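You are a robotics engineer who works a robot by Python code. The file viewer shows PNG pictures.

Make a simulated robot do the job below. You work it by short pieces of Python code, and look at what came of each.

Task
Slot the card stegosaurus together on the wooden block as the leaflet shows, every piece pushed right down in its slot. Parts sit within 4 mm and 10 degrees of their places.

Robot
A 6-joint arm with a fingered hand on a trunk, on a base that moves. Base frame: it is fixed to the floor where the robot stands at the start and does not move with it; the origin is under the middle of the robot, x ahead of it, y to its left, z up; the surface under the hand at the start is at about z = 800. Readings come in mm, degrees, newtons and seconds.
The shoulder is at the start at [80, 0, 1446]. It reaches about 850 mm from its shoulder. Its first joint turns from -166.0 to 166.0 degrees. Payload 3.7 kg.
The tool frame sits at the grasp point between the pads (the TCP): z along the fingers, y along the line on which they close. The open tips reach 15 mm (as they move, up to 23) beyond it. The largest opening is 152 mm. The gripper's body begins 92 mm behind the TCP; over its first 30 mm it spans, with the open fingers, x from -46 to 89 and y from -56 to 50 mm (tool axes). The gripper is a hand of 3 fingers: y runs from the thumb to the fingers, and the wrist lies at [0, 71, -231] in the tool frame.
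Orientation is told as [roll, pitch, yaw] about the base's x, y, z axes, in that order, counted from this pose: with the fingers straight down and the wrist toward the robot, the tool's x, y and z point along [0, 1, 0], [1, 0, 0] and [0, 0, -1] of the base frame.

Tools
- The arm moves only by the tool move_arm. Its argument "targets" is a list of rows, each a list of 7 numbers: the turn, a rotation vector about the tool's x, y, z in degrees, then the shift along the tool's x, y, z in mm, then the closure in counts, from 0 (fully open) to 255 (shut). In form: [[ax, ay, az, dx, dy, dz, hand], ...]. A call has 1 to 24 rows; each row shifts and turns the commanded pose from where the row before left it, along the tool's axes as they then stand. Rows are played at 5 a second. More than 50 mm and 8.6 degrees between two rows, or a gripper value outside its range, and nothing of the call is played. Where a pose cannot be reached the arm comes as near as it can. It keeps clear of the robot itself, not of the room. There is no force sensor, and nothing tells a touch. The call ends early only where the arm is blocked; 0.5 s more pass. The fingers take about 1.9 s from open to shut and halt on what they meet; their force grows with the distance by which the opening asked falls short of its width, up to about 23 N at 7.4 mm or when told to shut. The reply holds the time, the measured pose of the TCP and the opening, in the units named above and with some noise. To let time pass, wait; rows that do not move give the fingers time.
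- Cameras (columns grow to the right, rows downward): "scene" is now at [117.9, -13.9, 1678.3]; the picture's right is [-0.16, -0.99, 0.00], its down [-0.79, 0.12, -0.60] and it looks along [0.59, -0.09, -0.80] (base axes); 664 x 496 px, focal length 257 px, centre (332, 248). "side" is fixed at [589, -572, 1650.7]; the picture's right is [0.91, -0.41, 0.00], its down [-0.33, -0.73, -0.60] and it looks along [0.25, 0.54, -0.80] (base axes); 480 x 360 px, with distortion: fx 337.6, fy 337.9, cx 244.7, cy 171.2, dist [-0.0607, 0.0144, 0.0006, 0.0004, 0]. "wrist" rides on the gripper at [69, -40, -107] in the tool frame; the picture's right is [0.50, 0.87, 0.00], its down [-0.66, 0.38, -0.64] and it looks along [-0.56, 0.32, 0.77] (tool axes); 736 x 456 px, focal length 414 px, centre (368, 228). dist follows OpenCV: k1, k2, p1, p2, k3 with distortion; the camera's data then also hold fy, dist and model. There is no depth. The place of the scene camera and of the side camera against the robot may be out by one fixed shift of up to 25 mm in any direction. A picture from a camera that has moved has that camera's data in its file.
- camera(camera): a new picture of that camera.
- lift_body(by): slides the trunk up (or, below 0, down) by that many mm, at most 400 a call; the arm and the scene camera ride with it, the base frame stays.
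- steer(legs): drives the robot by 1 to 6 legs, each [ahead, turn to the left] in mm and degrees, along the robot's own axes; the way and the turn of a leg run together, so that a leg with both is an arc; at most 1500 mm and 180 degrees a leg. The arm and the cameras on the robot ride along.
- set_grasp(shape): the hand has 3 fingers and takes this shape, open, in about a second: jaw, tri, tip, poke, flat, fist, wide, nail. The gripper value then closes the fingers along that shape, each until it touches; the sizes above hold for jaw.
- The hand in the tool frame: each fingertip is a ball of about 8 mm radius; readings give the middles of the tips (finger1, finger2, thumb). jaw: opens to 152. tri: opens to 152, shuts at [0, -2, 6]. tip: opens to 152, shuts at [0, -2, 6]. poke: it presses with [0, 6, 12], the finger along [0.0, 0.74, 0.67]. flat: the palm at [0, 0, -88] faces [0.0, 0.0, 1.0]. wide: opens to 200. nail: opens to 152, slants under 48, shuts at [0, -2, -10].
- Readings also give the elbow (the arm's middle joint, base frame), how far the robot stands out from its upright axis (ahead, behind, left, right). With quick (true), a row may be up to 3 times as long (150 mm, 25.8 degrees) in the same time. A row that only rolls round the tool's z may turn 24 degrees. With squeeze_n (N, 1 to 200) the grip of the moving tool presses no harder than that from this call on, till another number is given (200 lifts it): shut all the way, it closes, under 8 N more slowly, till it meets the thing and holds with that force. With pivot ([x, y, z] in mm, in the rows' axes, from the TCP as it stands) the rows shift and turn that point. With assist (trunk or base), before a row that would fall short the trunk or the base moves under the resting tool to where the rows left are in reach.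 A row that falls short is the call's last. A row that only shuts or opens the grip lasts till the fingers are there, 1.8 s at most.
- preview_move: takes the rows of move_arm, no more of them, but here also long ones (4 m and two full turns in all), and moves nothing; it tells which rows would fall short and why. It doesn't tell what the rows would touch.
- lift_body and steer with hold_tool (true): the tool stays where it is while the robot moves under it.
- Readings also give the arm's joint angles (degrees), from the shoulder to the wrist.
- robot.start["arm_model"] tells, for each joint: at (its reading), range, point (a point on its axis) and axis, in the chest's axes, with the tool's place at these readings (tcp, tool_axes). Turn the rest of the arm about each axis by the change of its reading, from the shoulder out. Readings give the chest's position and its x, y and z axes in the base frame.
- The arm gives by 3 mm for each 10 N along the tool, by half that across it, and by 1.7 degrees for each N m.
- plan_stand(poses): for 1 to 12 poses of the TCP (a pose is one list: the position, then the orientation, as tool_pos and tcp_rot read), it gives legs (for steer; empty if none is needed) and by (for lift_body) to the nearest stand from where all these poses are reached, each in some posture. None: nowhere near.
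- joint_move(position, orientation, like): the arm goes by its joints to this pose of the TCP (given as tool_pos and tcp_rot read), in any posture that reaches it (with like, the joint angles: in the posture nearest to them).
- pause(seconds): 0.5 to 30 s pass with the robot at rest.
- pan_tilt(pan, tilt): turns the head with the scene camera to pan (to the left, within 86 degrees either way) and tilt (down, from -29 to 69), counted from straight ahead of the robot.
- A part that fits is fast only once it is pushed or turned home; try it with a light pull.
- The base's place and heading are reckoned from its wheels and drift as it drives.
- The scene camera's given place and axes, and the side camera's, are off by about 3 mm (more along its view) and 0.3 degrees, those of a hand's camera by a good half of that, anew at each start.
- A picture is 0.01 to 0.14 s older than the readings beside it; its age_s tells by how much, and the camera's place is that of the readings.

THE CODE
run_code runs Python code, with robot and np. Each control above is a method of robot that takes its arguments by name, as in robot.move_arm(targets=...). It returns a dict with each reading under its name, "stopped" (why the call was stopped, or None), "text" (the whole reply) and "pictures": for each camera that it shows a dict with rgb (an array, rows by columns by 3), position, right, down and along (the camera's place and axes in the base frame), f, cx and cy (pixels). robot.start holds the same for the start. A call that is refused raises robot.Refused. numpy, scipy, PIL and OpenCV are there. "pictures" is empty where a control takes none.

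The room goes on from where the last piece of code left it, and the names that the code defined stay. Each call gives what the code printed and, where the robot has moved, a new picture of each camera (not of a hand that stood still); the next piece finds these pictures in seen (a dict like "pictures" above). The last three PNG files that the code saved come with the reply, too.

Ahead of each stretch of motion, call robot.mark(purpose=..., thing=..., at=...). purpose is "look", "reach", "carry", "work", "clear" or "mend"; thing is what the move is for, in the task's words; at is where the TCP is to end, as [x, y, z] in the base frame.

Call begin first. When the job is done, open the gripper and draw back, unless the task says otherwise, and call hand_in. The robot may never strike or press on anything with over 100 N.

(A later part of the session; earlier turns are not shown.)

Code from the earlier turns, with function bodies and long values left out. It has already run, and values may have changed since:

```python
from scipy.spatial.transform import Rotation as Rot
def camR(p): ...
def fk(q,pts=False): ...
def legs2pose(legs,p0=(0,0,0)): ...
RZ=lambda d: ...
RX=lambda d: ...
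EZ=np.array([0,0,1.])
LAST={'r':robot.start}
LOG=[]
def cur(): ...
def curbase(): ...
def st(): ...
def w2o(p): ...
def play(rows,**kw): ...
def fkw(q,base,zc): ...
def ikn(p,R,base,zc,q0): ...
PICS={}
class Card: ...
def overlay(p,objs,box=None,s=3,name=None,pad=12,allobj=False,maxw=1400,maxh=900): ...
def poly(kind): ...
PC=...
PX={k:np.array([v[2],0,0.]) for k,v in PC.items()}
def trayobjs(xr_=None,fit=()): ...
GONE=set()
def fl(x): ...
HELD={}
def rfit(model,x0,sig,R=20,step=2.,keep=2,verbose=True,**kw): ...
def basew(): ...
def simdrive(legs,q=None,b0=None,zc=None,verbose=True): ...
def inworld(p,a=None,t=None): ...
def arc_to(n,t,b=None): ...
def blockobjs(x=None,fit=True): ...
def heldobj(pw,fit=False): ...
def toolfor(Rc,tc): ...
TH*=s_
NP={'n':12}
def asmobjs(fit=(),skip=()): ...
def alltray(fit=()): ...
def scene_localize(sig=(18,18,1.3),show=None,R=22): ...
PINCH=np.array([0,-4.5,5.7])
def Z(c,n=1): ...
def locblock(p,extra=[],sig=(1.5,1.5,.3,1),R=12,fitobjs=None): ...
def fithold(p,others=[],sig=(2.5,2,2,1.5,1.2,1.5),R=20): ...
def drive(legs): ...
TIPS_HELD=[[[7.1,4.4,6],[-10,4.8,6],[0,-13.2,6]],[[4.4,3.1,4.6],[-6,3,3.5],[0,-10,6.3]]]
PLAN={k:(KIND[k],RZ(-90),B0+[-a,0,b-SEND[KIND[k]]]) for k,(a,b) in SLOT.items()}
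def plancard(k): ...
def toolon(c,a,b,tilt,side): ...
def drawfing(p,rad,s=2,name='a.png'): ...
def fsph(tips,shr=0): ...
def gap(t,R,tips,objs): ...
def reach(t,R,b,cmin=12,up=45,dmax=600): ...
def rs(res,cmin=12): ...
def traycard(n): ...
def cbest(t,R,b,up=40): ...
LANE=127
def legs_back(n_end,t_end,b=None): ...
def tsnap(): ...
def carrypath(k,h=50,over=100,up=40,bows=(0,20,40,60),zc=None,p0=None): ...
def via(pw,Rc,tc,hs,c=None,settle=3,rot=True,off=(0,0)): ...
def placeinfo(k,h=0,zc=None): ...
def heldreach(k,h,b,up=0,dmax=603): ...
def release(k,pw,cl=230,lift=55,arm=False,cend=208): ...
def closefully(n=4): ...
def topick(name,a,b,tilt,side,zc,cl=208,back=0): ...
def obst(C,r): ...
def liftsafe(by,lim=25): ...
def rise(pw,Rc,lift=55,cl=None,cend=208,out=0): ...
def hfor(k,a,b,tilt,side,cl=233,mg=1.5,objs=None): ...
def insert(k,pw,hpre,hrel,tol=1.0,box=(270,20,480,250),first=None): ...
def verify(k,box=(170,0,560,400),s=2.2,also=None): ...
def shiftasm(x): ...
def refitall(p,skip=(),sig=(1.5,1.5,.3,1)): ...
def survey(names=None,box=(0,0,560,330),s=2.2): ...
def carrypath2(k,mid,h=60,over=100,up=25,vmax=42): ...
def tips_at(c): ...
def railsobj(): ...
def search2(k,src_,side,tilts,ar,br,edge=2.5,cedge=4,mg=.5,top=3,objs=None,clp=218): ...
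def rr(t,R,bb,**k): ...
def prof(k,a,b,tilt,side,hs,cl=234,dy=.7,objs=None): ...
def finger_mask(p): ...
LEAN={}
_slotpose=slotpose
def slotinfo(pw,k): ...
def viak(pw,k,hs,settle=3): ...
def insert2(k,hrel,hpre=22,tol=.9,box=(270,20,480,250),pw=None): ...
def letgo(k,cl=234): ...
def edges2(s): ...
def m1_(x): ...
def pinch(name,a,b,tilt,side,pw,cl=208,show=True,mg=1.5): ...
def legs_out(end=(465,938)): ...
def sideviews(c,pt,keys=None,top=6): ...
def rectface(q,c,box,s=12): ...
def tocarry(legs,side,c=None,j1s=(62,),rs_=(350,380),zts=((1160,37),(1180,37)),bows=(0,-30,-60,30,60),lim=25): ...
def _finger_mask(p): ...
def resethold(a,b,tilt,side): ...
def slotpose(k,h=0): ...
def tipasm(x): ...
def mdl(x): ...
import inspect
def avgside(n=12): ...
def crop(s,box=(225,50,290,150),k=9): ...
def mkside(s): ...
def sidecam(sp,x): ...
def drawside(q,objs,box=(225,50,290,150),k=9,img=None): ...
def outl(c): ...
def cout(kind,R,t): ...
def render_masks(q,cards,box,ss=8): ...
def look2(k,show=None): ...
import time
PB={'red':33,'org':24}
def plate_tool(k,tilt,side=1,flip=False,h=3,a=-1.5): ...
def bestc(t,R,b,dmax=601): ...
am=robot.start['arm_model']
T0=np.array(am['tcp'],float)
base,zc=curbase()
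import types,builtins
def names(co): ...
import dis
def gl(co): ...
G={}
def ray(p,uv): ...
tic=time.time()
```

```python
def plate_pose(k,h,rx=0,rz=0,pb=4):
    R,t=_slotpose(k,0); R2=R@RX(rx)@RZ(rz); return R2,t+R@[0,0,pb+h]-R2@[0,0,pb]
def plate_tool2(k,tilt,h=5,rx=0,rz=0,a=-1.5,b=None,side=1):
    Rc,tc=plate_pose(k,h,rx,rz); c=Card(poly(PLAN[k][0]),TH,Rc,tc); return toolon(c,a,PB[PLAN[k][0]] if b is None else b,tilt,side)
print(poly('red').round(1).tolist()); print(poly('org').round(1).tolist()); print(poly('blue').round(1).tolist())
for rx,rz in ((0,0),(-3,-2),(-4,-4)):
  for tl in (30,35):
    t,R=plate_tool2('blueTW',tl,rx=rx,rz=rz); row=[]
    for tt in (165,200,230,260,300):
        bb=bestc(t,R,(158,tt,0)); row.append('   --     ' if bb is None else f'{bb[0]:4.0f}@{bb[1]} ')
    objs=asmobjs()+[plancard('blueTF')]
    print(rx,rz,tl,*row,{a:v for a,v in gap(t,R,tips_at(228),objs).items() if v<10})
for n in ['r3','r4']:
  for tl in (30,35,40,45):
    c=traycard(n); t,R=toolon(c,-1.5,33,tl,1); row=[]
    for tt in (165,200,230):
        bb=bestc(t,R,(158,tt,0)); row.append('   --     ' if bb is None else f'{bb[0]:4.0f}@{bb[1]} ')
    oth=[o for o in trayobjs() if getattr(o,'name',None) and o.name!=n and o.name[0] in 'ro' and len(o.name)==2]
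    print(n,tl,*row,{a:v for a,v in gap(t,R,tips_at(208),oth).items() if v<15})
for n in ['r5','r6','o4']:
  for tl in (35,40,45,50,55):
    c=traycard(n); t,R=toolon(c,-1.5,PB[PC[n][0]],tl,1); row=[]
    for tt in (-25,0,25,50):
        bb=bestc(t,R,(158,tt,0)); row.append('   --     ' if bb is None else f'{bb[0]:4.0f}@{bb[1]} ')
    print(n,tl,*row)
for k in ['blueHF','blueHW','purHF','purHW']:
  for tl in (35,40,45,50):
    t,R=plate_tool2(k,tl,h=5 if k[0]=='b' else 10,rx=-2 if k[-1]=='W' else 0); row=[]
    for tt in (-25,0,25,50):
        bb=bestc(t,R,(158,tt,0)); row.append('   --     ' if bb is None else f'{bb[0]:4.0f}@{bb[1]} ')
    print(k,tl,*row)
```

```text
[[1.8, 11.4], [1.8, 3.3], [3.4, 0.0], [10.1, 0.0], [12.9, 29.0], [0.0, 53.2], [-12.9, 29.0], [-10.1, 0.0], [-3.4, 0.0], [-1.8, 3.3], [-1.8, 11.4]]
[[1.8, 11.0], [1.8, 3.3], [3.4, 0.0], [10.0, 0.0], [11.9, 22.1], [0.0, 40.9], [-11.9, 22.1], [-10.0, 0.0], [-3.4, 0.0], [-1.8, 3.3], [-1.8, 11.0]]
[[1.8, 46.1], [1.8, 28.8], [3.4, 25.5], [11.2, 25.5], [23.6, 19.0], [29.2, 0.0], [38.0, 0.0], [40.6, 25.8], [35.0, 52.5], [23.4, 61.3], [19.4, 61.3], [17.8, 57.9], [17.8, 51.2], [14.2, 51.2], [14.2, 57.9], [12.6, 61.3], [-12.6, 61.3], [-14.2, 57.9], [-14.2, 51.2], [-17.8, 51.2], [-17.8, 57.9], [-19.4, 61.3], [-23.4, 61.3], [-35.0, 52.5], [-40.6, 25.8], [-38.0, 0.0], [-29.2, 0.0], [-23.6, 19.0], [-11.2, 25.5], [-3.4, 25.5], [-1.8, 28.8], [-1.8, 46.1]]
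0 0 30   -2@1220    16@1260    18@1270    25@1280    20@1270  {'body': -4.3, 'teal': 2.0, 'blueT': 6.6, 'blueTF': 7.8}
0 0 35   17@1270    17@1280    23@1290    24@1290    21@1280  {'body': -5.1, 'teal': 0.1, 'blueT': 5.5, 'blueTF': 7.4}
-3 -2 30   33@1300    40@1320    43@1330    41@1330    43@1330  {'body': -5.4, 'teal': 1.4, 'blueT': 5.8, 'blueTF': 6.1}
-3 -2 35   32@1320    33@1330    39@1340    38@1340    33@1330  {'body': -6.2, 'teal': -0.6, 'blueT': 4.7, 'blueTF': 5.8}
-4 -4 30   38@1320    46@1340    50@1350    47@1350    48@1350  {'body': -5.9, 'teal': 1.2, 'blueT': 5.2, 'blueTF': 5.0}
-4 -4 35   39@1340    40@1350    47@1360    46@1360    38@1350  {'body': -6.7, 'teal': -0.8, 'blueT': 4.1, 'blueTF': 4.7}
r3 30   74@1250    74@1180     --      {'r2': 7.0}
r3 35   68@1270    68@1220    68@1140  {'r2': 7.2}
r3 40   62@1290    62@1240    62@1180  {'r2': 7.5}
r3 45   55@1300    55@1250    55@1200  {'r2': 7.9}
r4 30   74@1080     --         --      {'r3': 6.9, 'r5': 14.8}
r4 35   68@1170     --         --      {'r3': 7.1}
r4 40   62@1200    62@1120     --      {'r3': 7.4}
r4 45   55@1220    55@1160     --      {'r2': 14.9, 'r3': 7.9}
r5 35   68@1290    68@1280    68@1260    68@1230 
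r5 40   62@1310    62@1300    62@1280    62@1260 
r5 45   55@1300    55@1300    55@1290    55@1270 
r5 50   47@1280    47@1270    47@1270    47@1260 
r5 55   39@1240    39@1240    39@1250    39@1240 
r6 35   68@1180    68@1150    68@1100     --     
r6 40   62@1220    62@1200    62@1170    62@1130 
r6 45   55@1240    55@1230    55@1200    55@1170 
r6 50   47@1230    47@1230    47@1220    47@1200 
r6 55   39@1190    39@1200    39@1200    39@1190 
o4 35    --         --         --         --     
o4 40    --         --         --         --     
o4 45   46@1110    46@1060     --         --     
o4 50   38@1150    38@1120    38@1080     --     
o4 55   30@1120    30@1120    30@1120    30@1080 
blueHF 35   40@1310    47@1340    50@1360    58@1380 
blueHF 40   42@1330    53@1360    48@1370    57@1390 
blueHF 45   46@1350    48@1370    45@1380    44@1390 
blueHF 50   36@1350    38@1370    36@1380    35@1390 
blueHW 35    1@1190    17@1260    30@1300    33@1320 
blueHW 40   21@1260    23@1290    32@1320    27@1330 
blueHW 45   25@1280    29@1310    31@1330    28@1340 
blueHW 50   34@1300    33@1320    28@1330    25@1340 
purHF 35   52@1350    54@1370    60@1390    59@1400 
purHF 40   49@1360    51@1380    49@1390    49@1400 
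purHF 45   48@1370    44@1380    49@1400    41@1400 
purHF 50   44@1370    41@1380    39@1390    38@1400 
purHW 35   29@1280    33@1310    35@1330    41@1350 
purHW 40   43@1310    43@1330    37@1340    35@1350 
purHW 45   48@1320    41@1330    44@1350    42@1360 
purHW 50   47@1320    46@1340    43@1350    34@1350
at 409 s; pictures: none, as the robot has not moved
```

```python
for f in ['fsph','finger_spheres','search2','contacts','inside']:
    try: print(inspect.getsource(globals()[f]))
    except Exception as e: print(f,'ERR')
print(PINCH,TIPS_HELD)
ORD=['blueTF','blueTW','tealF','tealW','blueHF','blueHW','purHF','purHW']
TH_=[[4.5,2.7,3.7],[-6.0,3.6,4.1],[0,-11.1,3.5]]
TO_=[[12.6,8.0,6.5],[-13.0,7.6,5.2],[0.2,-15.5,6.5]]
for i,k in enumerate(ORD[:6]):
    objs=asmobjs()+[plancard(j) for j in ORD[:i]]
    for tl in (25,35,45):
        row=[]
        for bh in (38,41,44,47):
            t,R=plate_tool2(k,tl,h=bh-36,b=36,a=0)
            g1=gap(t,R,TH_,objs); g2=gap(t,R,TO_,objs); k1=min(g1,key=g1.get); k2=min(g2,key=g2.get)
            row.append(f'{bh}: {g1[k1]:4.1f} {k1:6s}/{g2[k2]:4.1f} {k2:6s}')
        print('%-7s'%k,tl,*row)
```

```text
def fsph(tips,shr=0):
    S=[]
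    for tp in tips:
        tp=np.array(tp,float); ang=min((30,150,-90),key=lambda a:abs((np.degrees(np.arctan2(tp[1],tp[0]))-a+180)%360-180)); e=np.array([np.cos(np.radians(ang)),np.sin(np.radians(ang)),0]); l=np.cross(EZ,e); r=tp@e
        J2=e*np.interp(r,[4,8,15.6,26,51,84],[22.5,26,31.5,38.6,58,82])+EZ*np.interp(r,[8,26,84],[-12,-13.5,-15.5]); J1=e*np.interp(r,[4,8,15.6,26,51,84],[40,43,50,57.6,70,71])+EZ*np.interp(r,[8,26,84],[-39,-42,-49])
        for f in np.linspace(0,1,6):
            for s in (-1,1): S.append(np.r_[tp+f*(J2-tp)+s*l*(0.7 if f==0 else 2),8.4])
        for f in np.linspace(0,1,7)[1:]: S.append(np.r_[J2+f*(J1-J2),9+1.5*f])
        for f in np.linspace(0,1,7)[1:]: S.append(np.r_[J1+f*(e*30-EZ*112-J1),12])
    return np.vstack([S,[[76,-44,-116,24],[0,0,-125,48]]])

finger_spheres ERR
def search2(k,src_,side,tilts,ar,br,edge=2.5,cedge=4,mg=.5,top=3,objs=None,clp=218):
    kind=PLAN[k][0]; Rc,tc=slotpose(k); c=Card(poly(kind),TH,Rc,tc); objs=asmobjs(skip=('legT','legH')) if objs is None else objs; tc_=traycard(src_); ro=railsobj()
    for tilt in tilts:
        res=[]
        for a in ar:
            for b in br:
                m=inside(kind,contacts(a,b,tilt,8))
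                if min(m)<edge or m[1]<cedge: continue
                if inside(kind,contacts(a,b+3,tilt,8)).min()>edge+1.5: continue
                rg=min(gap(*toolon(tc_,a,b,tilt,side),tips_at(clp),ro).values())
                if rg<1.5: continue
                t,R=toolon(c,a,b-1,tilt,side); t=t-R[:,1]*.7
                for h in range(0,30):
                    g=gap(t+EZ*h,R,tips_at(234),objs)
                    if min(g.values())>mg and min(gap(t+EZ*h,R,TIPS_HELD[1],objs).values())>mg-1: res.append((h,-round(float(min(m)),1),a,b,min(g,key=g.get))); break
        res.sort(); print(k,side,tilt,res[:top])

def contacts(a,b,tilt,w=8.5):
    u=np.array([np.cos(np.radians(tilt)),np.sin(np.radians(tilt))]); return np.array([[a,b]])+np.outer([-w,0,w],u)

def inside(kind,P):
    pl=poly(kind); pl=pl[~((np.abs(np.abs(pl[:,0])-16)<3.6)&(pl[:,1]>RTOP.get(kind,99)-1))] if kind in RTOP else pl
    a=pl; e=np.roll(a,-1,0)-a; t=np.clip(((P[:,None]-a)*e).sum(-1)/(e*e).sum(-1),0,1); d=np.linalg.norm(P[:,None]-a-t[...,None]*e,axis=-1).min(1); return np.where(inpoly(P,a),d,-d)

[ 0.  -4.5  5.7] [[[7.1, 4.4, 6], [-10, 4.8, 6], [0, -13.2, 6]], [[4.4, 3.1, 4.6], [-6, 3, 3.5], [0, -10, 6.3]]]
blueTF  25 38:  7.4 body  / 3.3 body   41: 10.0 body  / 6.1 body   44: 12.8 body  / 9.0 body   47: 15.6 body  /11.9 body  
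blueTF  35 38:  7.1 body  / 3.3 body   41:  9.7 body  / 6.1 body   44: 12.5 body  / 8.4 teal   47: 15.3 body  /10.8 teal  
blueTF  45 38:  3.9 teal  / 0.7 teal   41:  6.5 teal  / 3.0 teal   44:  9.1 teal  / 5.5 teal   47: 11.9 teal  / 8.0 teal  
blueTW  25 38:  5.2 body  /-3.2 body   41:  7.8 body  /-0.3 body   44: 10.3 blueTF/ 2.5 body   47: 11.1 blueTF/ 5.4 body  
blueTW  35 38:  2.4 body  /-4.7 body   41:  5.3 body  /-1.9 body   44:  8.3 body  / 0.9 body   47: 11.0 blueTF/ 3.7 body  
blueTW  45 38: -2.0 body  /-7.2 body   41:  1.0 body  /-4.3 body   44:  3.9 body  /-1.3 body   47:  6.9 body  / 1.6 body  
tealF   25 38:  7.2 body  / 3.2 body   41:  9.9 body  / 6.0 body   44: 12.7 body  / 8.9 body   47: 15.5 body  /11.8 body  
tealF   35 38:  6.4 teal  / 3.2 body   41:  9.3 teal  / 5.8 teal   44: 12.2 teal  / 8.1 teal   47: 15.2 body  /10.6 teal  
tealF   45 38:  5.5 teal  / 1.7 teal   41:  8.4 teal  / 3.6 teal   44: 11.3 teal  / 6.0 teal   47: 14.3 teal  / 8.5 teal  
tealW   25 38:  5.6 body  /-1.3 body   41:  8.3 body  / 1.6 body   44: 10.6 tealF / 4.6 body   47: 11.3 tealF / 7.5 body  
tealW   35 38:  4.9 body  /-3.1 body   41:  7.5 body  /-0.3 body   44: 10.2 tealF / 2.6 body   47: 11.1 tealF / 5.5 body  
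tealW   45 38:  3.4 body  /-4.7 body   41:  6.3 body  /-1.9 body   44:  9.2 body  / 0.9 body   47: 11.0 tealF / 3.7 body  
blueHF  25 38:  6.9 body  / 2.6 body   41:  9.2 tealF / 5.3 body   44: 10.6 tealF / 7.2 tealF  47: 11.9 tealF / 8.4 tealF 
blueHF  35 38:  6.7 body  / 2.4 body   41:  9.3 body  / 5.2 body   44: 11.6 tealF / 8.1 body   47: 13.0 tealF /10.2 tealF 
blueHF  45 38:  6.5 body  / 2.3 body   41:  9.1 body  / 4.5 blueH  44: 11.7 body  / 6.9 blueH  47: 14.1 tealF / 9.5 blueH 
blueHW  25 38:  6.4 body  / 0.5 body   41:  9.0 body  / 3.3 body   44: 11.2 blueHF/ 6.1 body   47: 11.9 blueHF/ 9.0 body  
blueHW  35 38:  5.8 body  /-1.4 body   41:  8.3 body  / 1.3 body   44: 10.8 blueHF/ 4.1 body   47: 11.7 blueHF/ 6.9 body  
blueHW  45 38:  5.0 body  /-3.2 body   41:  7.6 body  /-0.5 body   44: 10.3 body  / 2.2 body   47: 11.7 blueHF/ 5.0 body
at 409 s; pictures: none, as the robot has not moved
```

```python
prev=None
for i,l in enumerate(LOG):
    tp=np.array(l['fingertips'])
    if prev is not None and np.abs(tp-prev).max()>1.2 and tp[2,1]>-24: print(i,round(l['t'],1),l['width'],tp.tolist())
    prev=tp
```

```text
2 5.5 28.1 [[12.9, 7.3, 3.7], [-13.9, 8.4, 4.2], [0.7, -21.1, 5.2]]
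4 8.6 4.5 [[6.3, 3.8, 6.9], [-8.8, 4.6, 5.4], [0.3, -12.8, 5.4]]
5 11.0 4.2 [[3.0, 2.8, 4.2], [-3.2, 2.1, 2.3], [-0.5, -12.0, 6.3]]
20 43.2 4.3 [[3.0, 2.8, 4.2], [-3.2, 2.1, 2.3], [0.5, -10.4, 6.6]]
21 44.0 4.2 [[3.0, 2.8, 4.2], [-3.2, 2.1, 2.3], [0.0, -12.7, 6.1]]
23 46.0 4.8 [[3.0, 2.8, 4.2], [-3.2, 2.1, 2.3], [0.4, -10.5, 6.1]]
24 47.1 4.7 [[3.0, 2.8, 4.2], [-3.2, 2.1, 2.3], [0.1, -12.0, 5.5]]
33 72.4 28.7 [[19.5, 12.0, 6.3], [-19.5, 12.0, 5.1], [-0.1, -23.6, 7.2]]
34 74.0 3.4 [[7.8, 3.2, 6.9], [-8.7, 4.8, 6.5], [0.5, -11.9, 5.8]]
35 75.6 4.1 [[4.3, 1.9, 4.3], [-3.8, 1.5, 3.3], [0.5, -11.9, 5.8]]
54 132.4 29.4 [[19.8, 12.1, 6.1], [-19.3, 12.1, 5.7], [-0.5, -23.6, 6.8]]
55 134.1 4.7 [[7.1, 3.7, 7.3], [-10.2, 5.1, 5.8], [0.0, -13.2, 6.2]]
56 137.1 3.2 [[4.4, 3.1, 4.6], [-6.0, 2.9, 4.3], [-0.2, -9.4, 6.3]]
60 152.3 3.4 [[4.4, 3.1, 4.6], [-6.3, 3.3, 2.2], [-0.2, -9.4, 6.3]]
67 162.5 30.4 [[19.6, 10.7, 6.1], [-20.2, 11.6, 5.7], [0.2, -23.3, 5.7]]
72 180.8 28.3 [[19.6, 10.9, 5.4], [-18.8, 10.8, 6.2], [0.4, -22.4, 5.8]]
75 185.3 1.2 [[6.3, 3.4, 5.0], [-5.8, 3.4, 5.5], [-0.8, -9.5, 6.8]]
76 189.4 1.1 [[5.0, 2.9, 5.2], [-5.5, 2.8, 4.3], [-0.8, -9.5, 6.8]]
80 195.3 16.3 [[13.1, 7.0, 6.5], [-14.2, 7.6, 6.4], [-0.1, -17.0, 4.9]]
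81 196.6 27.6 [[18.8, 10.5, 6.4], [-19.1, 11.0, 6.1], [-0.4, -21.4, 6.8]]
85 203.9 8.6 [[7.8, 4.1, 7.6], [-6.6, 4.3, 7.5], [0.0, -19.4, 5.8]]
86 204.9 4.1 [[4.8, 2.7, 5.5], [-5.0, 3.1, 7.9], [0.4, -10.5, 4.1]]
93 215.3 14.3 [[14.4, 8.3, 5.6], [-14.3, 7.8, 6.1], [0.0, -14.9, 5.7]]
95 219.7 26.5 [[18.8, 11.0, 5.8], [-18.3, 10.9, 6.8], [-0.1, -21.7, 5.7]]
99 228.9 2.9 [[5.6, 3.2, 5.1], [-4.4, 2.5, 4.4], [0.1, -10.8, 6.3]]
107 244.6 13.4 [[12.7, 7.1, 6.1], [-12.7, 6.7, 5.9], [0.2, -14.9, 6.2]]
108 245.9 27.9 [[18.3, 10.8, 6.5], [-20.1, 10.8, 5.3], [0.2, -22.1, 6.2]]
112 255.2 0.9 [[4.8, 2.9, 4.8], [-5.5, 3.0, 5.4], [0.1, -10.4, 7.4]]
115 264.1 1.6 [[4.8, 2.9, 4.8], [-5.5, 3.0, 5.4], [0.5, -9.5, 6.0]]
118 269.1 12.8 [[11.4, 7.0, 6.5], [-12.0, 6.4, 5.6], [-0.3, -14.9, 5.9]]
119 270.3 27.8 [[19.1, 11.2, 6.0], [-19.0, 11.0, 5.6], [0.0, -22.8, 5.9]]
123 278.1 1.8 [[4.7, 2.7, 4.5], [-6.5, 3.8, 5.2], [0.5, -10.7, 6.5]]
124 283.1 2.9 [[4.7, 2.7, 4.5], [-6.1, 3.6, 4.5], [-0.1, -9.1, 6.5]]
130 289.8 12.3 [[12.0, 6.5, 6.4], [-13.3, 6.6, 6.2], [-0.2, -14.0, 6.4]]
131 291.3 13.0 [[12.0, 6.5, 6.4], [-11.7, 7.0, 6.1], [-0.2, -15.1, 6.2]]
132 295.2 21.4 [[16.0, 10.1, 7.1], [-16.4, 9.1, 5.9], [-0.2, -18.9, 5.9]]
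135 299.7 10.3 [[3.1, 1.8, 4.4], [-8.0, 5.1, 5.0], [0.2, -14.1, 5.1]]
136 300.8 4.1 [[4.8, 3.6, 6.2], [-5.6, 2.7, 6.4], [0.6, -11.4, 4.2]]
137 302.5 4.2 [[4.1, 2.4, 6.2], [-5.6, 2.7, 6.4], [0.6, -11.4, 4.2]]
142 311.8 13.2 [[11.3, 6.9, 6.4], [-12.0, 8.3, 6.8], [0.2, -15.1, 4.9]]
143 313.3 26.9 [[18.5, 10.9, 5.3], [-19.3, 11.4, 6.9], [0.0, -22.3, 5.8]]
148 327.8 5.1 [[5.7, 3.0, 4.7], [-5.9, 4.4, 5.2], [0.7, -10.4, 4.9]]
150 334.6 4.9 [[5.7, 3.0, 4.7], [-5.9, 4.4, 5.2], [0.0, -9.2, 5.5]]
155 354.0 6.0 [[6.3, 2.7, 4.0], [-5.9, 4.4, 5.2], [0.0, -9.2, 5.5]]
156 355.5 6.3 [[6.5, 4.5, 3.9], [-6.2, 2.4, 3.9], [0.0, -9.2, 5.5]]
157 357.0 17.2 [[14.0, 7.8, 6.2], [-13.9, 8.6, 6.6], [0.5, -17.2, 5.8]]
158 358.3 28.3 [[20.1, 11.0, 5.5], [-18.9, 11.5, 5.6], [-0.1, -22.5, 5.6]]
159 360.3 21.8 [[16.9, 11.1, 6.3], [-17.0, 9.8, 6.6], [0.3, -20.1, 5.7]]
164 378.5 9.1 [[8.3, 5.3, 6.1], [-9.0, 4.5, 5.4], [-0.6, -15.3, 5.6]]
165 379.4 7.7 [[3.9, 2.5, 3.7], [-6.4, 3.7, 4.1], [-0.1, -11.1, 3.5]]
177 406.2 11.7 [[6.1, 4.5, 4.6], [-8.6, 5.0, 4.1], [-0.1, -13.8, 5.6]]
178 407.3 16.3 [[12.6, 8.2, 6.8], [-13.2, 7.6, 4.7], [0.4, -15.7, 6.8]]
179 408.6 28.1 [[19.1, 10.8, 5.8], [-19.0, 10.7, 5.7], [-0.1, -22.4, 5.4]]
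at 409 s; pictures: none, as the robot has not moved
```

```python
legs=legs_back(127,155); print(legs)
g,Rg_=toolon(traycard('r1'),-1,37,30,1)
robot.mark(purpose='reach',thing='red plate',at=fl(w2o(g)))
tocarry(legs,1)
print(simdrive(legs)[1]); st()
```

```text
[[7.975566720861601, -0.33202650038998094], [-526.2167694762903, 90.0], [-428.8971103663041, 0.0]]
(80, 62, 350, 1180, 37, {'leaf': 87, 'wall': 281, 'shelf': 80, 'handle': 269, 'table': 292, 'cab': 327, 'chair': 484})
to carry {'leaf': 89, 'wall': 116, 'shelf': 57, 'handle': 255, 'table': 227, 'model': 92} bow 0 rows 8
  leg (8, -0.3) -> [461.9 919.    0. ] tcp [ 709.  452. 1183.]
  leg (-526, 90.0) -> [126.9 584.   90. ] tcp [ 594.  831. 1183.]
  leg (-429, 0.0) -> [126.9 155.1  90. ] tcp [ 594.  402. 1183.]
{'leaf': 89, 'wall': 280, 'shelf': 80, 'handle': 268, 'table': 292, 'cab': 327, 'chair': 484}
{'leaf': 89, 'wall': 280, 'shelf': 80, 'handle': 268, 'table': 292, 'cab': 327, 'chair': 484}
{'t': 410.7, 'tool_pos': [727.3, 398.3, 1181.2], 'tcp_rot': [-37.1, -0.1, 19.5], 'width': 28.5, 'fingertips': [[19.1, 10.8, 5.8], [-19.0, 10.7, 5.7], [-0.1, -22.4, 5.4]], 'joint angles': [62.2, 27.3, 0.0, 122.0, -41.9, -106.6, -104.7], 'robot x, y, heading': [550.8, 896.8, -8.8], 'chest position': [553.7, 897.1, 1446.1]}
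at 411 s; pictures: scene, wrist, side
```

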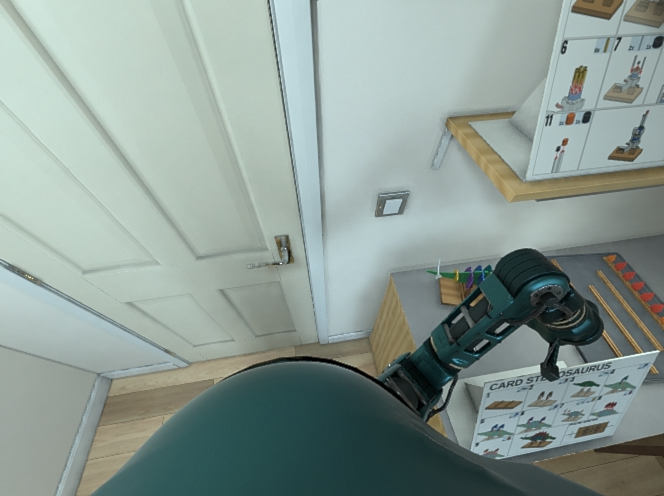

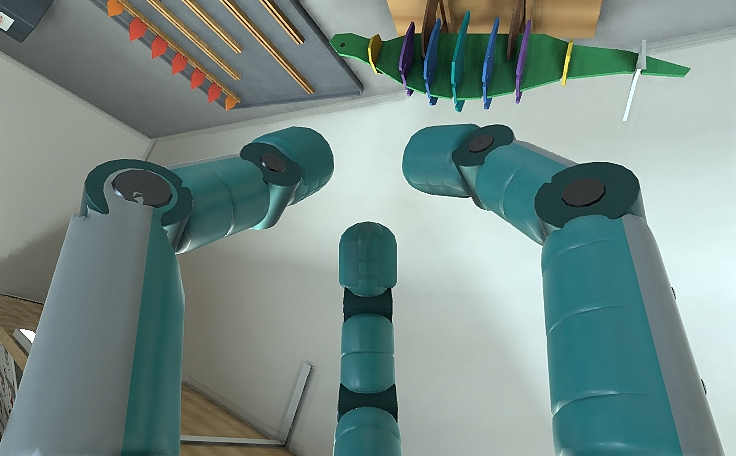

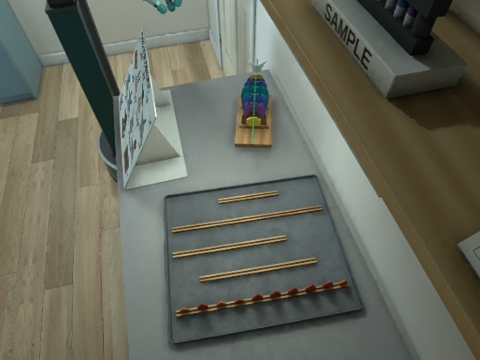

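```python
p=tsnap(); pw=refitall(p,sig=(3,3,.4,2)); overlay(pw,blockobjs()+asmobjs(('all',)),box=(320,0,720,140),s=3.4,name='a.png')
b=basew(); print(b)
tu=90-b[2]; r_=(b[0]-LANE)/(1-np.sin(np.radians(b[2]))); l1=[-r_*np.radians(tu),tu]; b1=np.array(legs2pose([l1],b)); legs=[fl(l1),fl(arc_to(127,155,b1))]
print(legs); bb,w=simdrive(legs); assert min(w.values())>40
ok=drive(legs); print(ok)
scene_localize(show='b.png'); print(basew())
```

```text
refit [(1177, 0.19, 0.96)] [-1.41 -0.17 -0.16  2.88 -0.07 -0.14  1.03 -0.15 -0.31] body at [-0.65  0.29 53.51]
[453.62 918.06   0.49]
[[-514.6704735427552, 89.50791651240696], [-433.62560241464087, 0.0]]
  leg (-515, 89.5) -> [127.  588.6  90. ] tcp [ 594.  836. 1180.]
  leg (-434, 0.0) -> [127. 155.  90.] tcp [ 594.  402. 1180.]
{'leaf': 87, 'wall': 283, 'shelf': 86, 'handle': 269, 'table': 290, 'cab': 326, 'chair': 484}
odometry [132.49 157.63  91.29] taken [129.75 156.32  90.65]
True
coarse [0.81, 0.73] fit [(223, 0.42, 0.89)]
localize [7.93 2.96 1.74] [0.23 0.38 0.07] q 0.89
base [120.19 161.88  88.9 ]
[120.19 161.88  88.9 ]
at 418 s; pictures: scene, wrist, side, a.png, b.png
```

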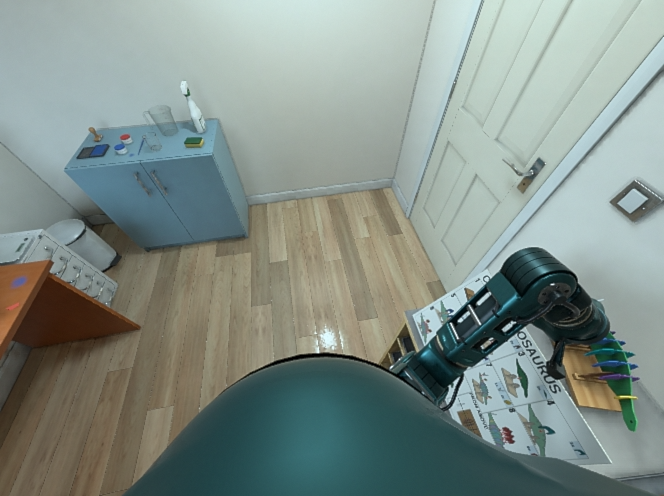

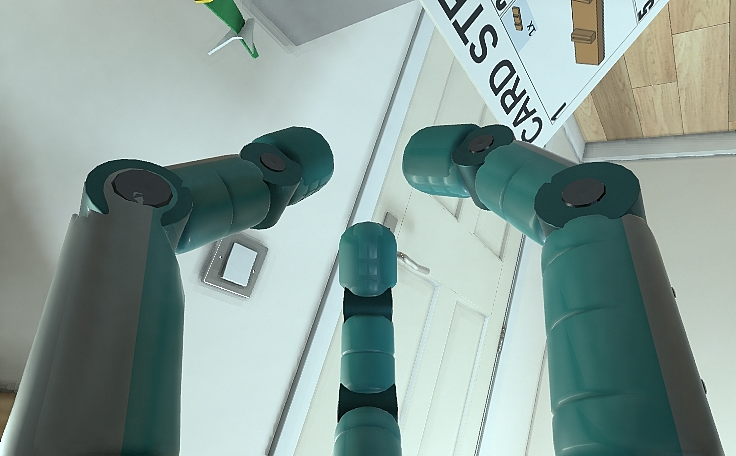

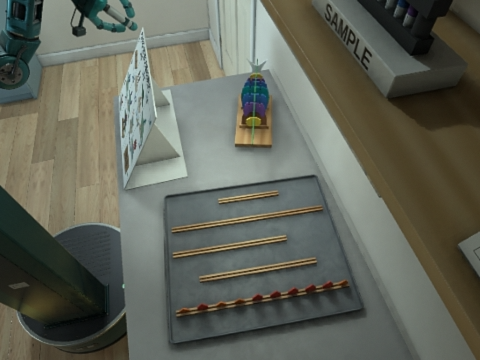

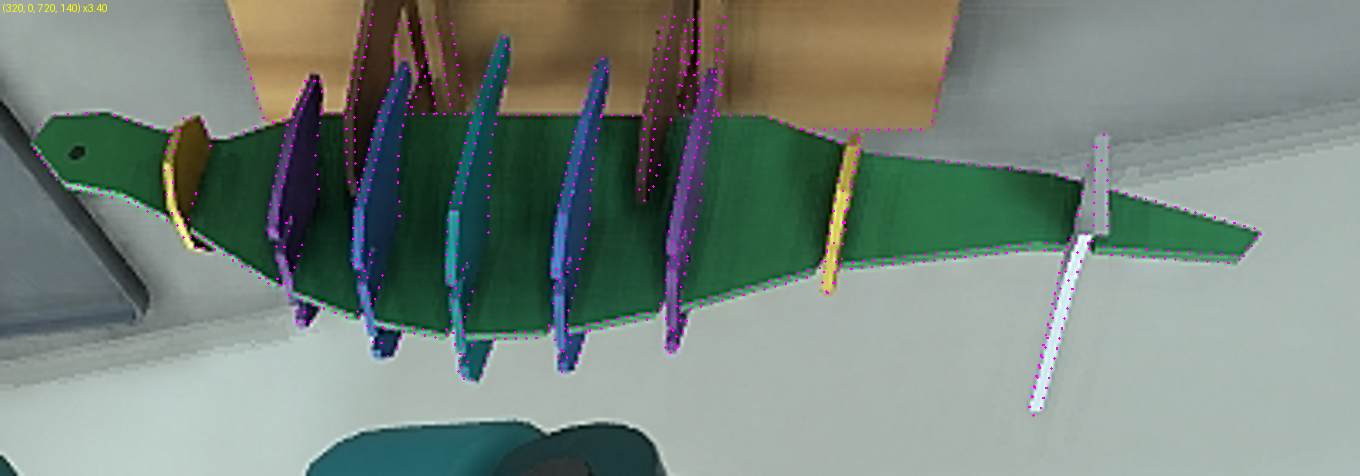

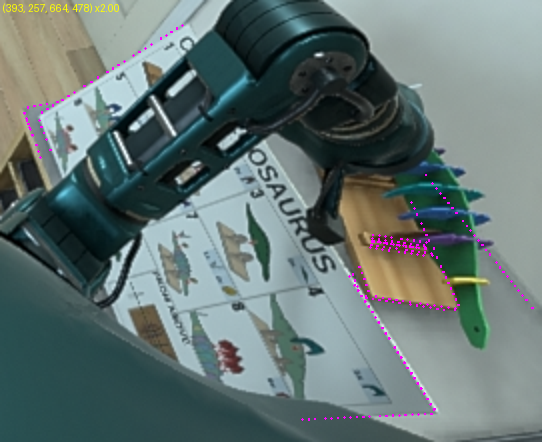

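```python
b=basew(); r_=162-b[0]; legs=[[r_*np.radians(b[2]),-b[2]]]; bb,w=simdrive(legs); assert min(w.values())>40
ok=drive(legs); print(ok)
scene_localize(show='b.png'); print(basew())
```

```text
leg (65, np.float64(-88.9)) -> [162.  202.9   0. ] tcp [ 410. -265. 1181.]
{'leaf': 86, 'wall': 380, 'shelf': 189, 'handle': 530, 'table': 273, 'cab': 298, 'chair': 488}
odometry [161.88 203.59  -3.  ] taken [161.94 203.24  -1.5 ]
True
coarse [0.89] fit [(911, 0.27, 0.96)]
localize [ 4.69 -2.72  0.55] [0.19 0.22 0.03] q 0.96
base [156.46 208.12  -2.05]
[156.46 208.12  -2.05]
at 422 s; pictures: scene, wrist, side, b.png
```

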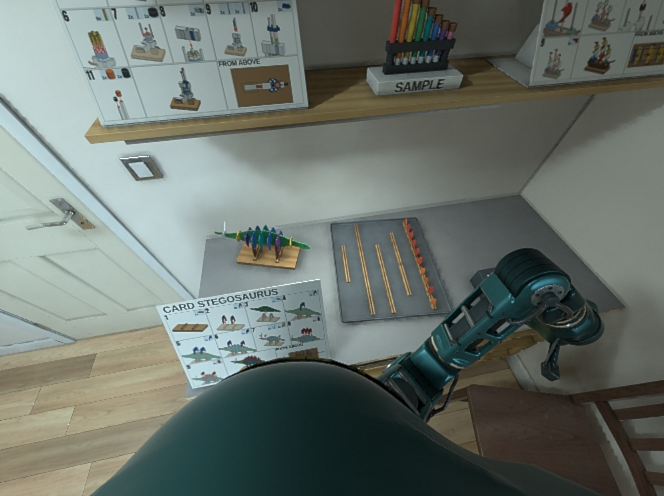

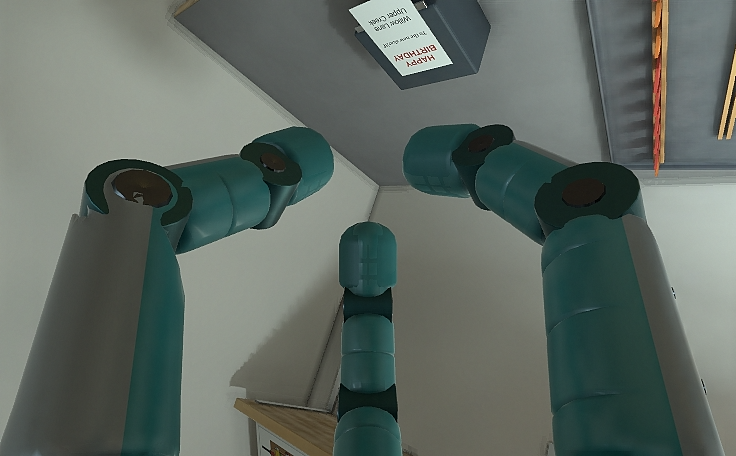

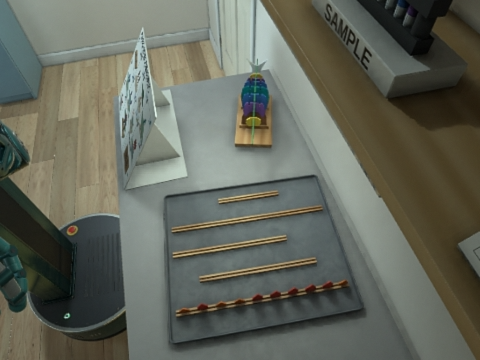

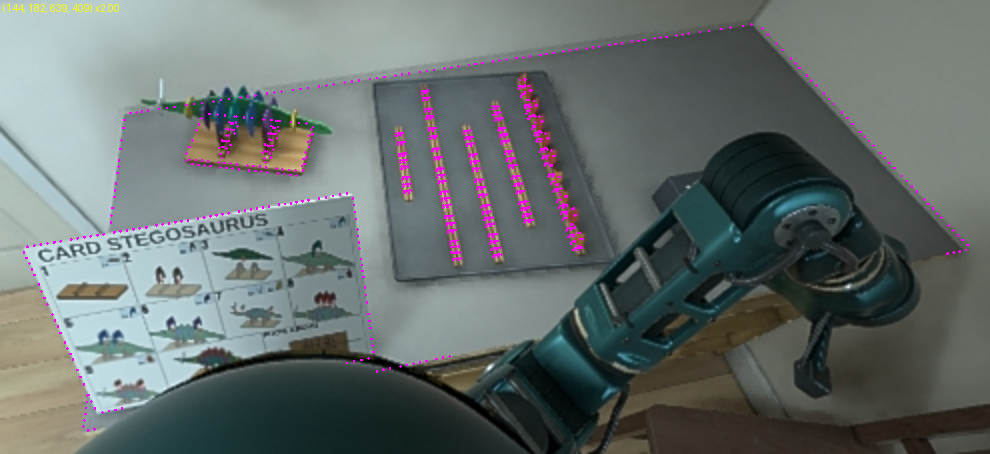

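```python
b=basew()-[2,0,0]
for n,tls in (('r1',(25,30)),('r2',(25,30)),('r3',(25,30,35)),('r4',(35,40,45))):
    for tl in tls:
        c=traycard(n); t,R=toolon(c,-1,36,tl,1); print(n,tl,rr(t,R,b),'| hover',rr(t+EZ*38,R,b))
for k,tls,ln in (('blueTF',(25,30),(0,0)),('blueTW',(25,30,35),(-3,-2)),('blueTW',(25,30),(-4,-4)),('tealF',(30,35,40,45),(0,0)),('tealW',(25,30,35),(-2,0))):
    for tl in tls:
        t,R=plate_tool2(k,tl,h=6,rx=ln[0],rz=ln[1],a=-1,b=36); print(k,tl,ln,rr(t,R,b))
print(PC['r1'],PX.get('r1') if isinstance(PX,dict) else None)
```

```text
r1 25 c82@1420(1150-1420 m53) | hover c120@1460(1110-1460 m53)
r1 30 c77@1430(1160-1430 m53) | hover c115@1470(1130-1470 m53)
r2 25 c82@1240(1050-1240 m47) | hover c120@1270(1050-1270 m47)
r2 30 c77@1270(1050-1270 m52) | hover c115@1310(1050-1310 m52)
r3 25 -- | hover --
r3 30 c77@1150(1050-1150 m38) | hover c115@1190(1050-1190 m38)
r3 35 c71@1200(1050-1200 m48) | hover c109@1240(1050-1240 m48)
r4 35 -- | hover --
r4 40 c65@1070(1050-1070 m30) | hover c103@1110(1050-1110 m31)
r4 45 c58@1140(1050-1140 m41) | hover c96@1170(1050-1170 m42)
blueTF 25 (0, 0) c59@1350(1300-1350 m29)
blueTF 30 (0, 0) c62@1370(1320-1370 m28)
blueTW 25 (-3, -2) c37@1290(1270-1290 m30)
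blueTW 30 (-3, -2) c36@1310(1290-1310 m29)
blueTW 35 (-3, -2) c38@1330(1310-1330 m27)
blueTW 25 (-4, -4) c43@1310(1290-1310 m34)
blueTW 30 (-4, -4) c41@1330(1310-1330 m33)
tealF 30 (0, 0) c71@1400(1340-1400 m26)
tealF 35 (0, 0) c73@1410(1350-1410 m24)
tealF 40 (0, 0) c66@1410(1360-1410 m21)
tealF 45 (0, 0) c59@1410(1370-1410 m21)
tealW 25 (-2, 0) c49@1320(1290-1320 m26)
tealW 30 (-2, 0) c50@1340(1310-1340 m24)
tealW 35 (-2, 0) c47@1350(1320-1350 m21)
('red', 3, 648.5) [646.52   0.06   0.  ]
at 422 s; pictures: none, as the robot has not moved
```

```python
K='blueTF'; PICK=('r1',-1.5,34,30,1)
pw=topick(*PICK,zc=1350,cl=212)
overlay(pw,alltray(('all','rails')),box=(200,0,560,260),s=3.4,name='a.png'); st()
```

```text
reach at pinch 552
approach {'leaf': 217, 'wall': 409, 'shelf': 324, 'handle': 910, 'table': 217, 'model': 453} bow 0 end [  51.   28.    0.   75.  -11.  -56. -124.] {'leaf': 175, 'wall': 409, 'shelf': 381, 'handle': 901, 'table': 122}
coarse [0.9] fit [(1092, 0.19, 0.95)]
tray shift [2.73 2.75 0.22 0.31] sd [0.09 0.02 0.01 0.03] base [156.58 207.61  -2.27] dz 0.3
hover err [-3.47 -2.5  -1.67]
{'t': 426.3, 'tool_pos': [555.5, -275.2, 890.2], 'tcp_rot': [-30.2, 0.0, 76.1], 'width': 24.1, 'fingertips': [[18.0, 9.6, 6.3], [-17.9, 10.6, 6.0], [-0.2, -21.4, 6.0]], 'joint angles': [51.3, 28.5, 0.0, 74.0, -11.0, -55.1, -123.7], 'robot x, y, heading': [159.4, 234.4, -9.9], 'chest position': [161.2, 235.6, 1350.2]}
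at 426 s; pictures: scene, wrist, side, a.png
```

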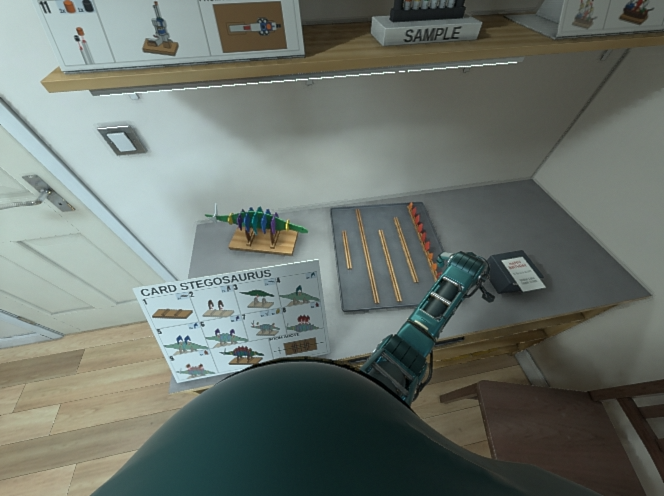

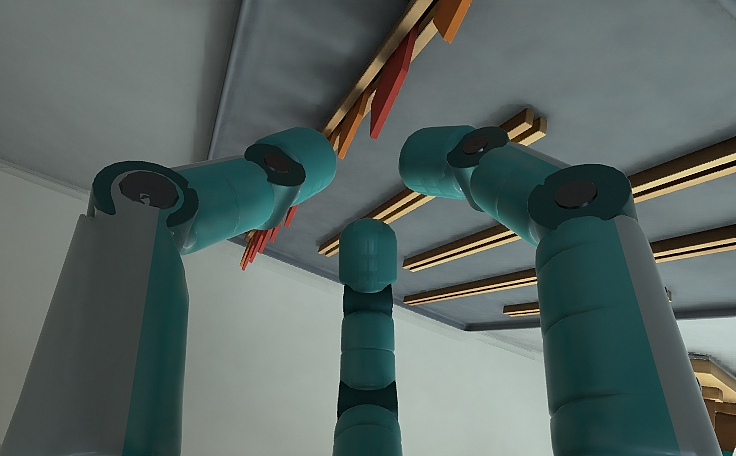

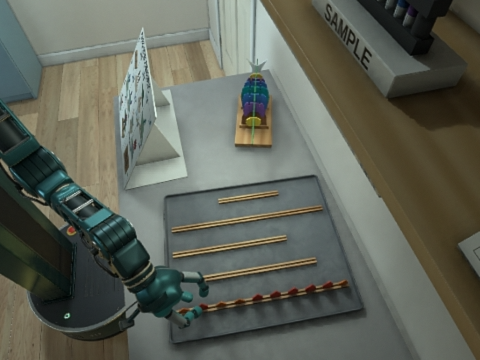

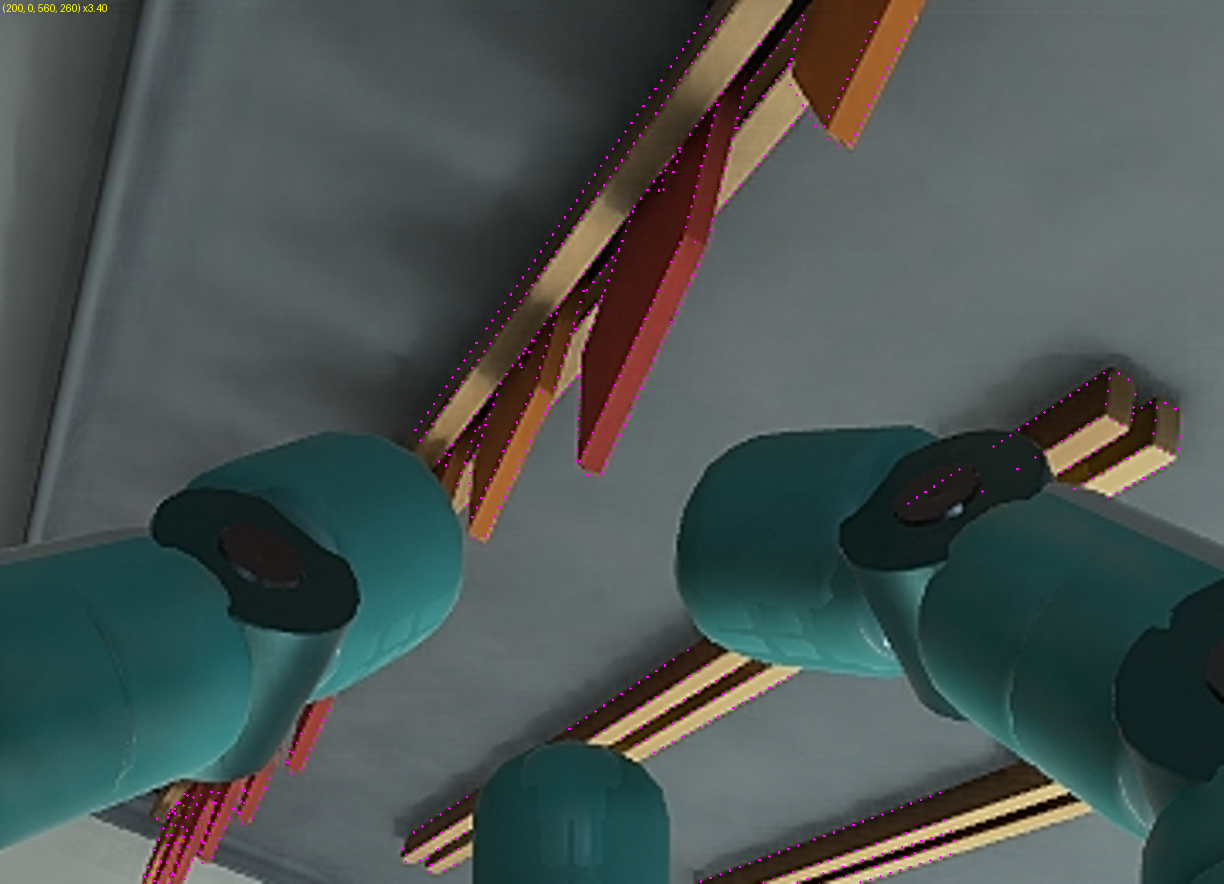

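```python
c_r=traycard('r1')
pw=pinch(*PICK,pw,cl=212)
pre=PICS['w%d'%(NP['n']-1)]; qpre=inworld(pre)
GONE.discard('r1'); oth=[o for o in alltray() if getattr(o,'name',None)!='r1']; GONE.add('r1')
def mk6(c,x,pv): 
    M=Rot.from_rotvec(np.radians(x[:3])).as_matrix(); return Card(c.poly,TH,c.R@M,c.t+c.R@(x[3:6]+pv-M@pv),fit=True)
x,sd=rfit(lambda x:[(qpre,[mk6(c_r,x,np.array([0,0,20.]))]+oth)],np.zeros(6),[3,3,3,3,1,2],R=6,step=1.)
print('single-view fit before the pinch',x,sd)
overlay(qpre,oth+[mk6(c_r,np.zeros(6),np.zeros(3))],box=(280,70,470,290),s=4,name='b.png')
```

```text
nearest o1 8.1
coarse [0.89] fit [(1418, 0.23, 0.95)]
tray shift [ 0.59 -0.8  -0.1   0.16] sd [0.05 0.01 0.01 0.02] base [155.23 207.44  -2.17] dz 0.5
piece [ 1.01  0.05 -0.54] [(285, 0.11, 0.99)]
err [-0.67 -0.31  0.13] [-0.06  0.03  0.12]
[[4.6, 3.2, 5.0], [-6.3, 2.9, 4.1], [-0.3, -9.1, 5.1]]
held fit [(83, 0.35, 0.78)] q 0.91 change [-1.   -0.52  0.93 -1.04  1.13  1.79] | pinch in card [-0.49 -1.12 32.19], normal in tool [0.021, 1.0, 0.006], tilt -29.5
[[4.6, 3.2, 5.0], [-6.3, 2.9, 4.1], [-0.3, -9.1, 5.1]]
coarse [0.94] fit [(424, 0.11, 0.99)]
single-view fit before the pinch [-0.05  0.1  -0.21  1.98  0.32 -1.12] [0.17 0.56 0.1  0.38 0.11 0.18]
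at 430 s; pictures: scene, wrist, side, a.png, b.png
```

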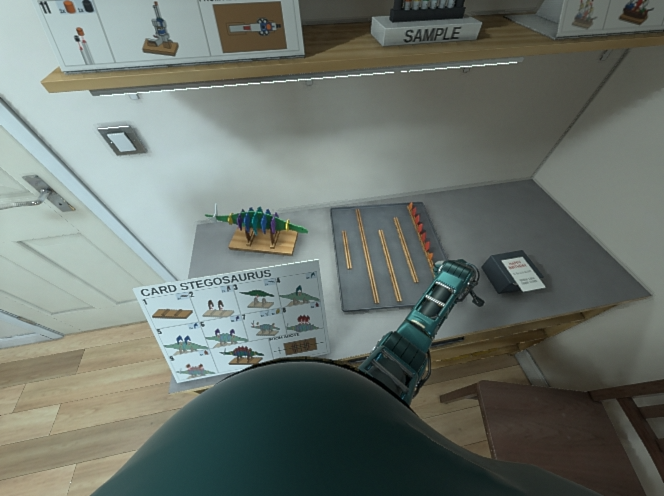

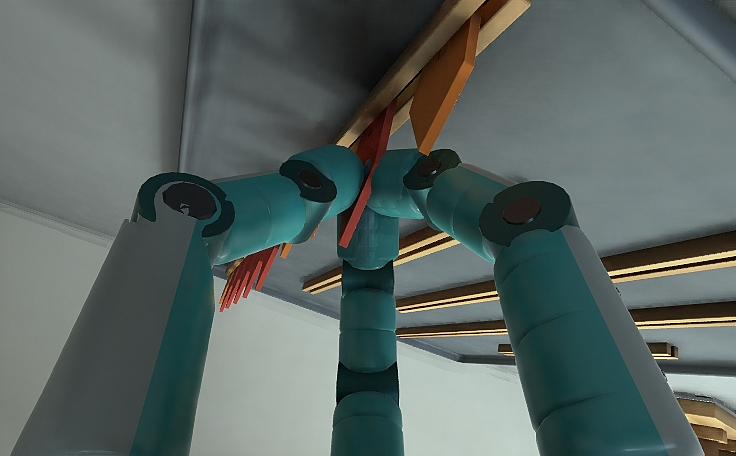

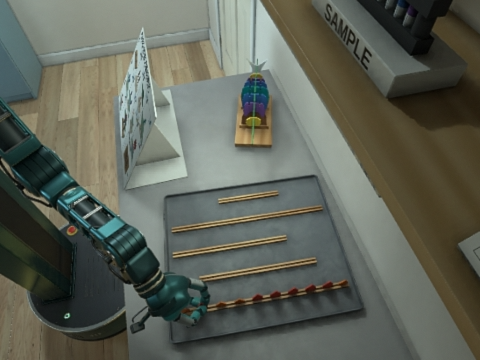

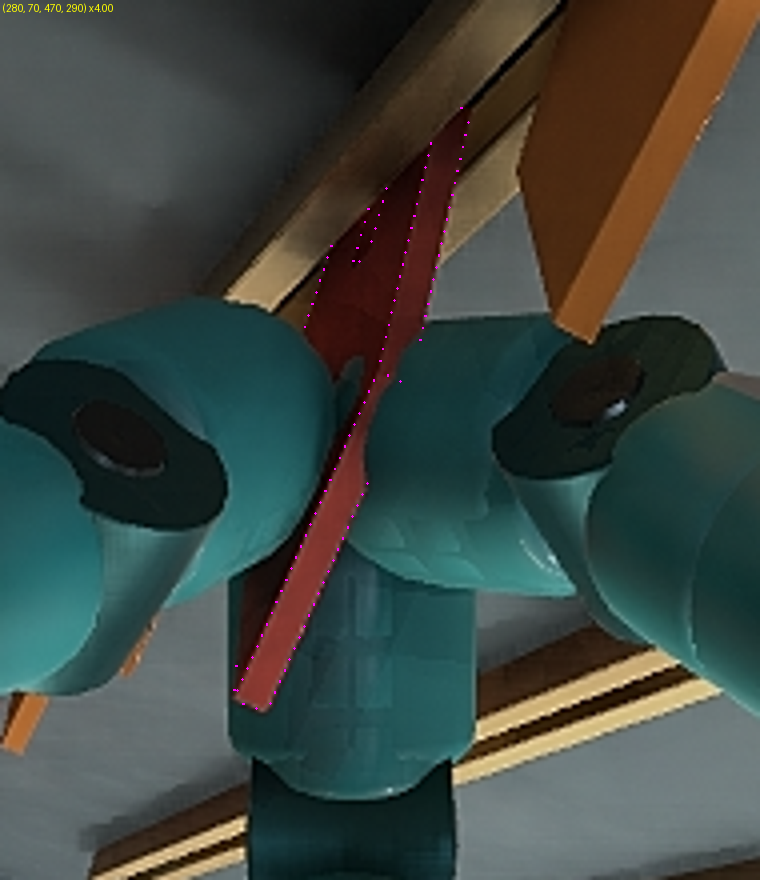

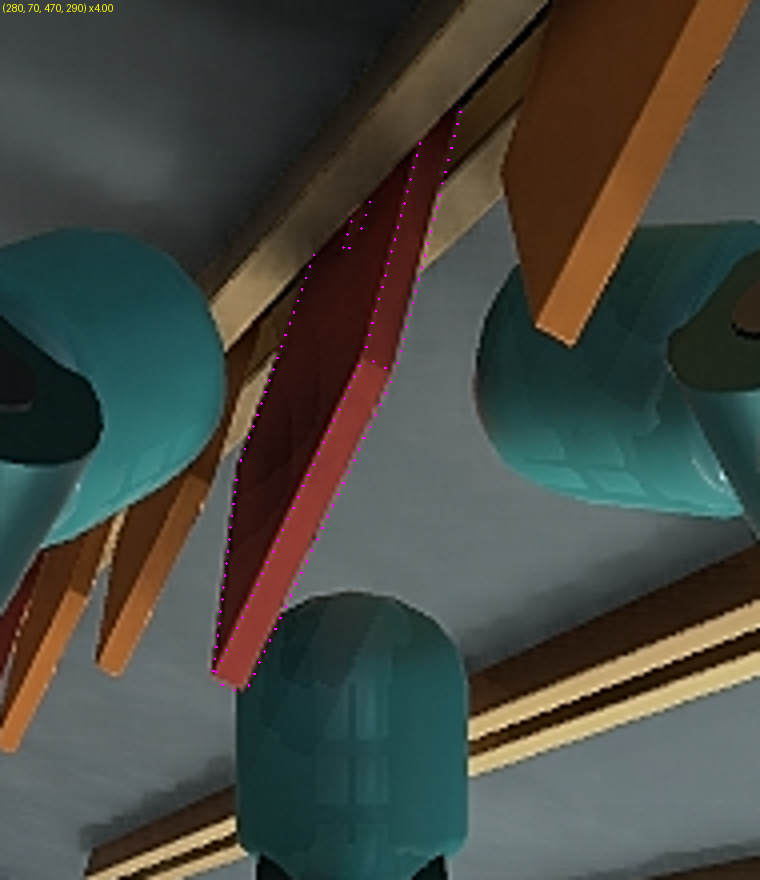

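```python
LEAN.pop(K,None)
out=carrypath(K,h=45,over=85,up=35,bows=(0,20,40))
for h in (45,22,5): placeinfo(K,h)
```

```text
0 {'leaf': 30, 'wall': 99, 'shelf': 76, 'handle': 395, 'table': 97, 'model': 43, 'held': 41, 'd': 587} 23
20 {'leaf': 35, 'wall': 99, 'shelf': 76, 'handle': 395, 'table': 96, 'model': 43, 'held': 47, 'd': 587} 23
40 {'leaf': 41, 'wall': 99, 'shelf': 76, 'handle': 395, 'table': 96, 'model': 43, 'held': 52, 'd': 587} 23
h 45 reach 587 [  -9.   58.    0.   44.    3.  -53. -143.] {'leaf': 55, 'wall': 99, 'shelf': 114, 'handle': 395, 'table': 242} open {} shut {}
h 22 reach 593 [  -9.   57.    0.   39.    3.  -49. -143.] {'leaf': 50, 'wall': 99, 'shelf': 137, 'handle': 395, 'table': 219} open {} shut {}
h 5 reach 598 [  -9.   58.    0.   34.    4.  -44. -144.] {'leaf': 48, 'wall': 99, 'shelf': 154, 'handle': 395, 'table': 202} open {'body': 2.6, 'teal': 4.0, 'blueT': 5.6} shut {'body': 6.0, 'teal': 8.3, 'blueT': 6.0}
at 430 s; pictures: none, as the robot has not moved
```

```python
robot.mark(purpose='carry',thing='red plate',at=fl(toolfor(*slotpose(K,5))[0]))
r=play(out[2][2]+Z(253,3)); print(r.get('stopped'))
p=tsnap(); Hb=dict(HELD); HELD.clear(); pw=locblock(p,asmobjs(('all',)),sig=(4,4,.5,2.5),R=20); HELD.update(Hb)
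fithold(pw,blockobjs(fit=False)+asmobjs(),sig=(3,3,3,2,1.5,2),R=15); pw=refitall(p); LAST['pw']=pw
slotinfo(pw,K)
overlay(pw,blockobjs()+asmobjs(('all',))+[heldobj(pw,True)],box=(230,0,560,260),s=3.4,name='a.png')
```

```text
None
block fit [(705, 0.29, 0.96)] shift [ 0.56 -2.81 -1.03  1.23  0.26 -0.23]
held fit [(194, 0.11, 0.94)] q 0.94 change [ 0.75  0.64  0.35 -0.33 -0.18 -0.  ] | pinch in card [-0.15 -0.95 32.2 ], normal in tool [0.019, 1.0, -0.008], tilt -30.2
refit [(704, 0.3, 0.96)] [-0.04 -0.21  0.09  0.36  0.38 -0.2  -0.21 -0.    0.26] body at [-0.87  0.36 53.52]
blueTF at slot (along,across,height) [ 1.06  4.69 43.66] rot [0.91 0.18 1.26]
at 436 s; pictures: scene, wrist, side, a.png
```

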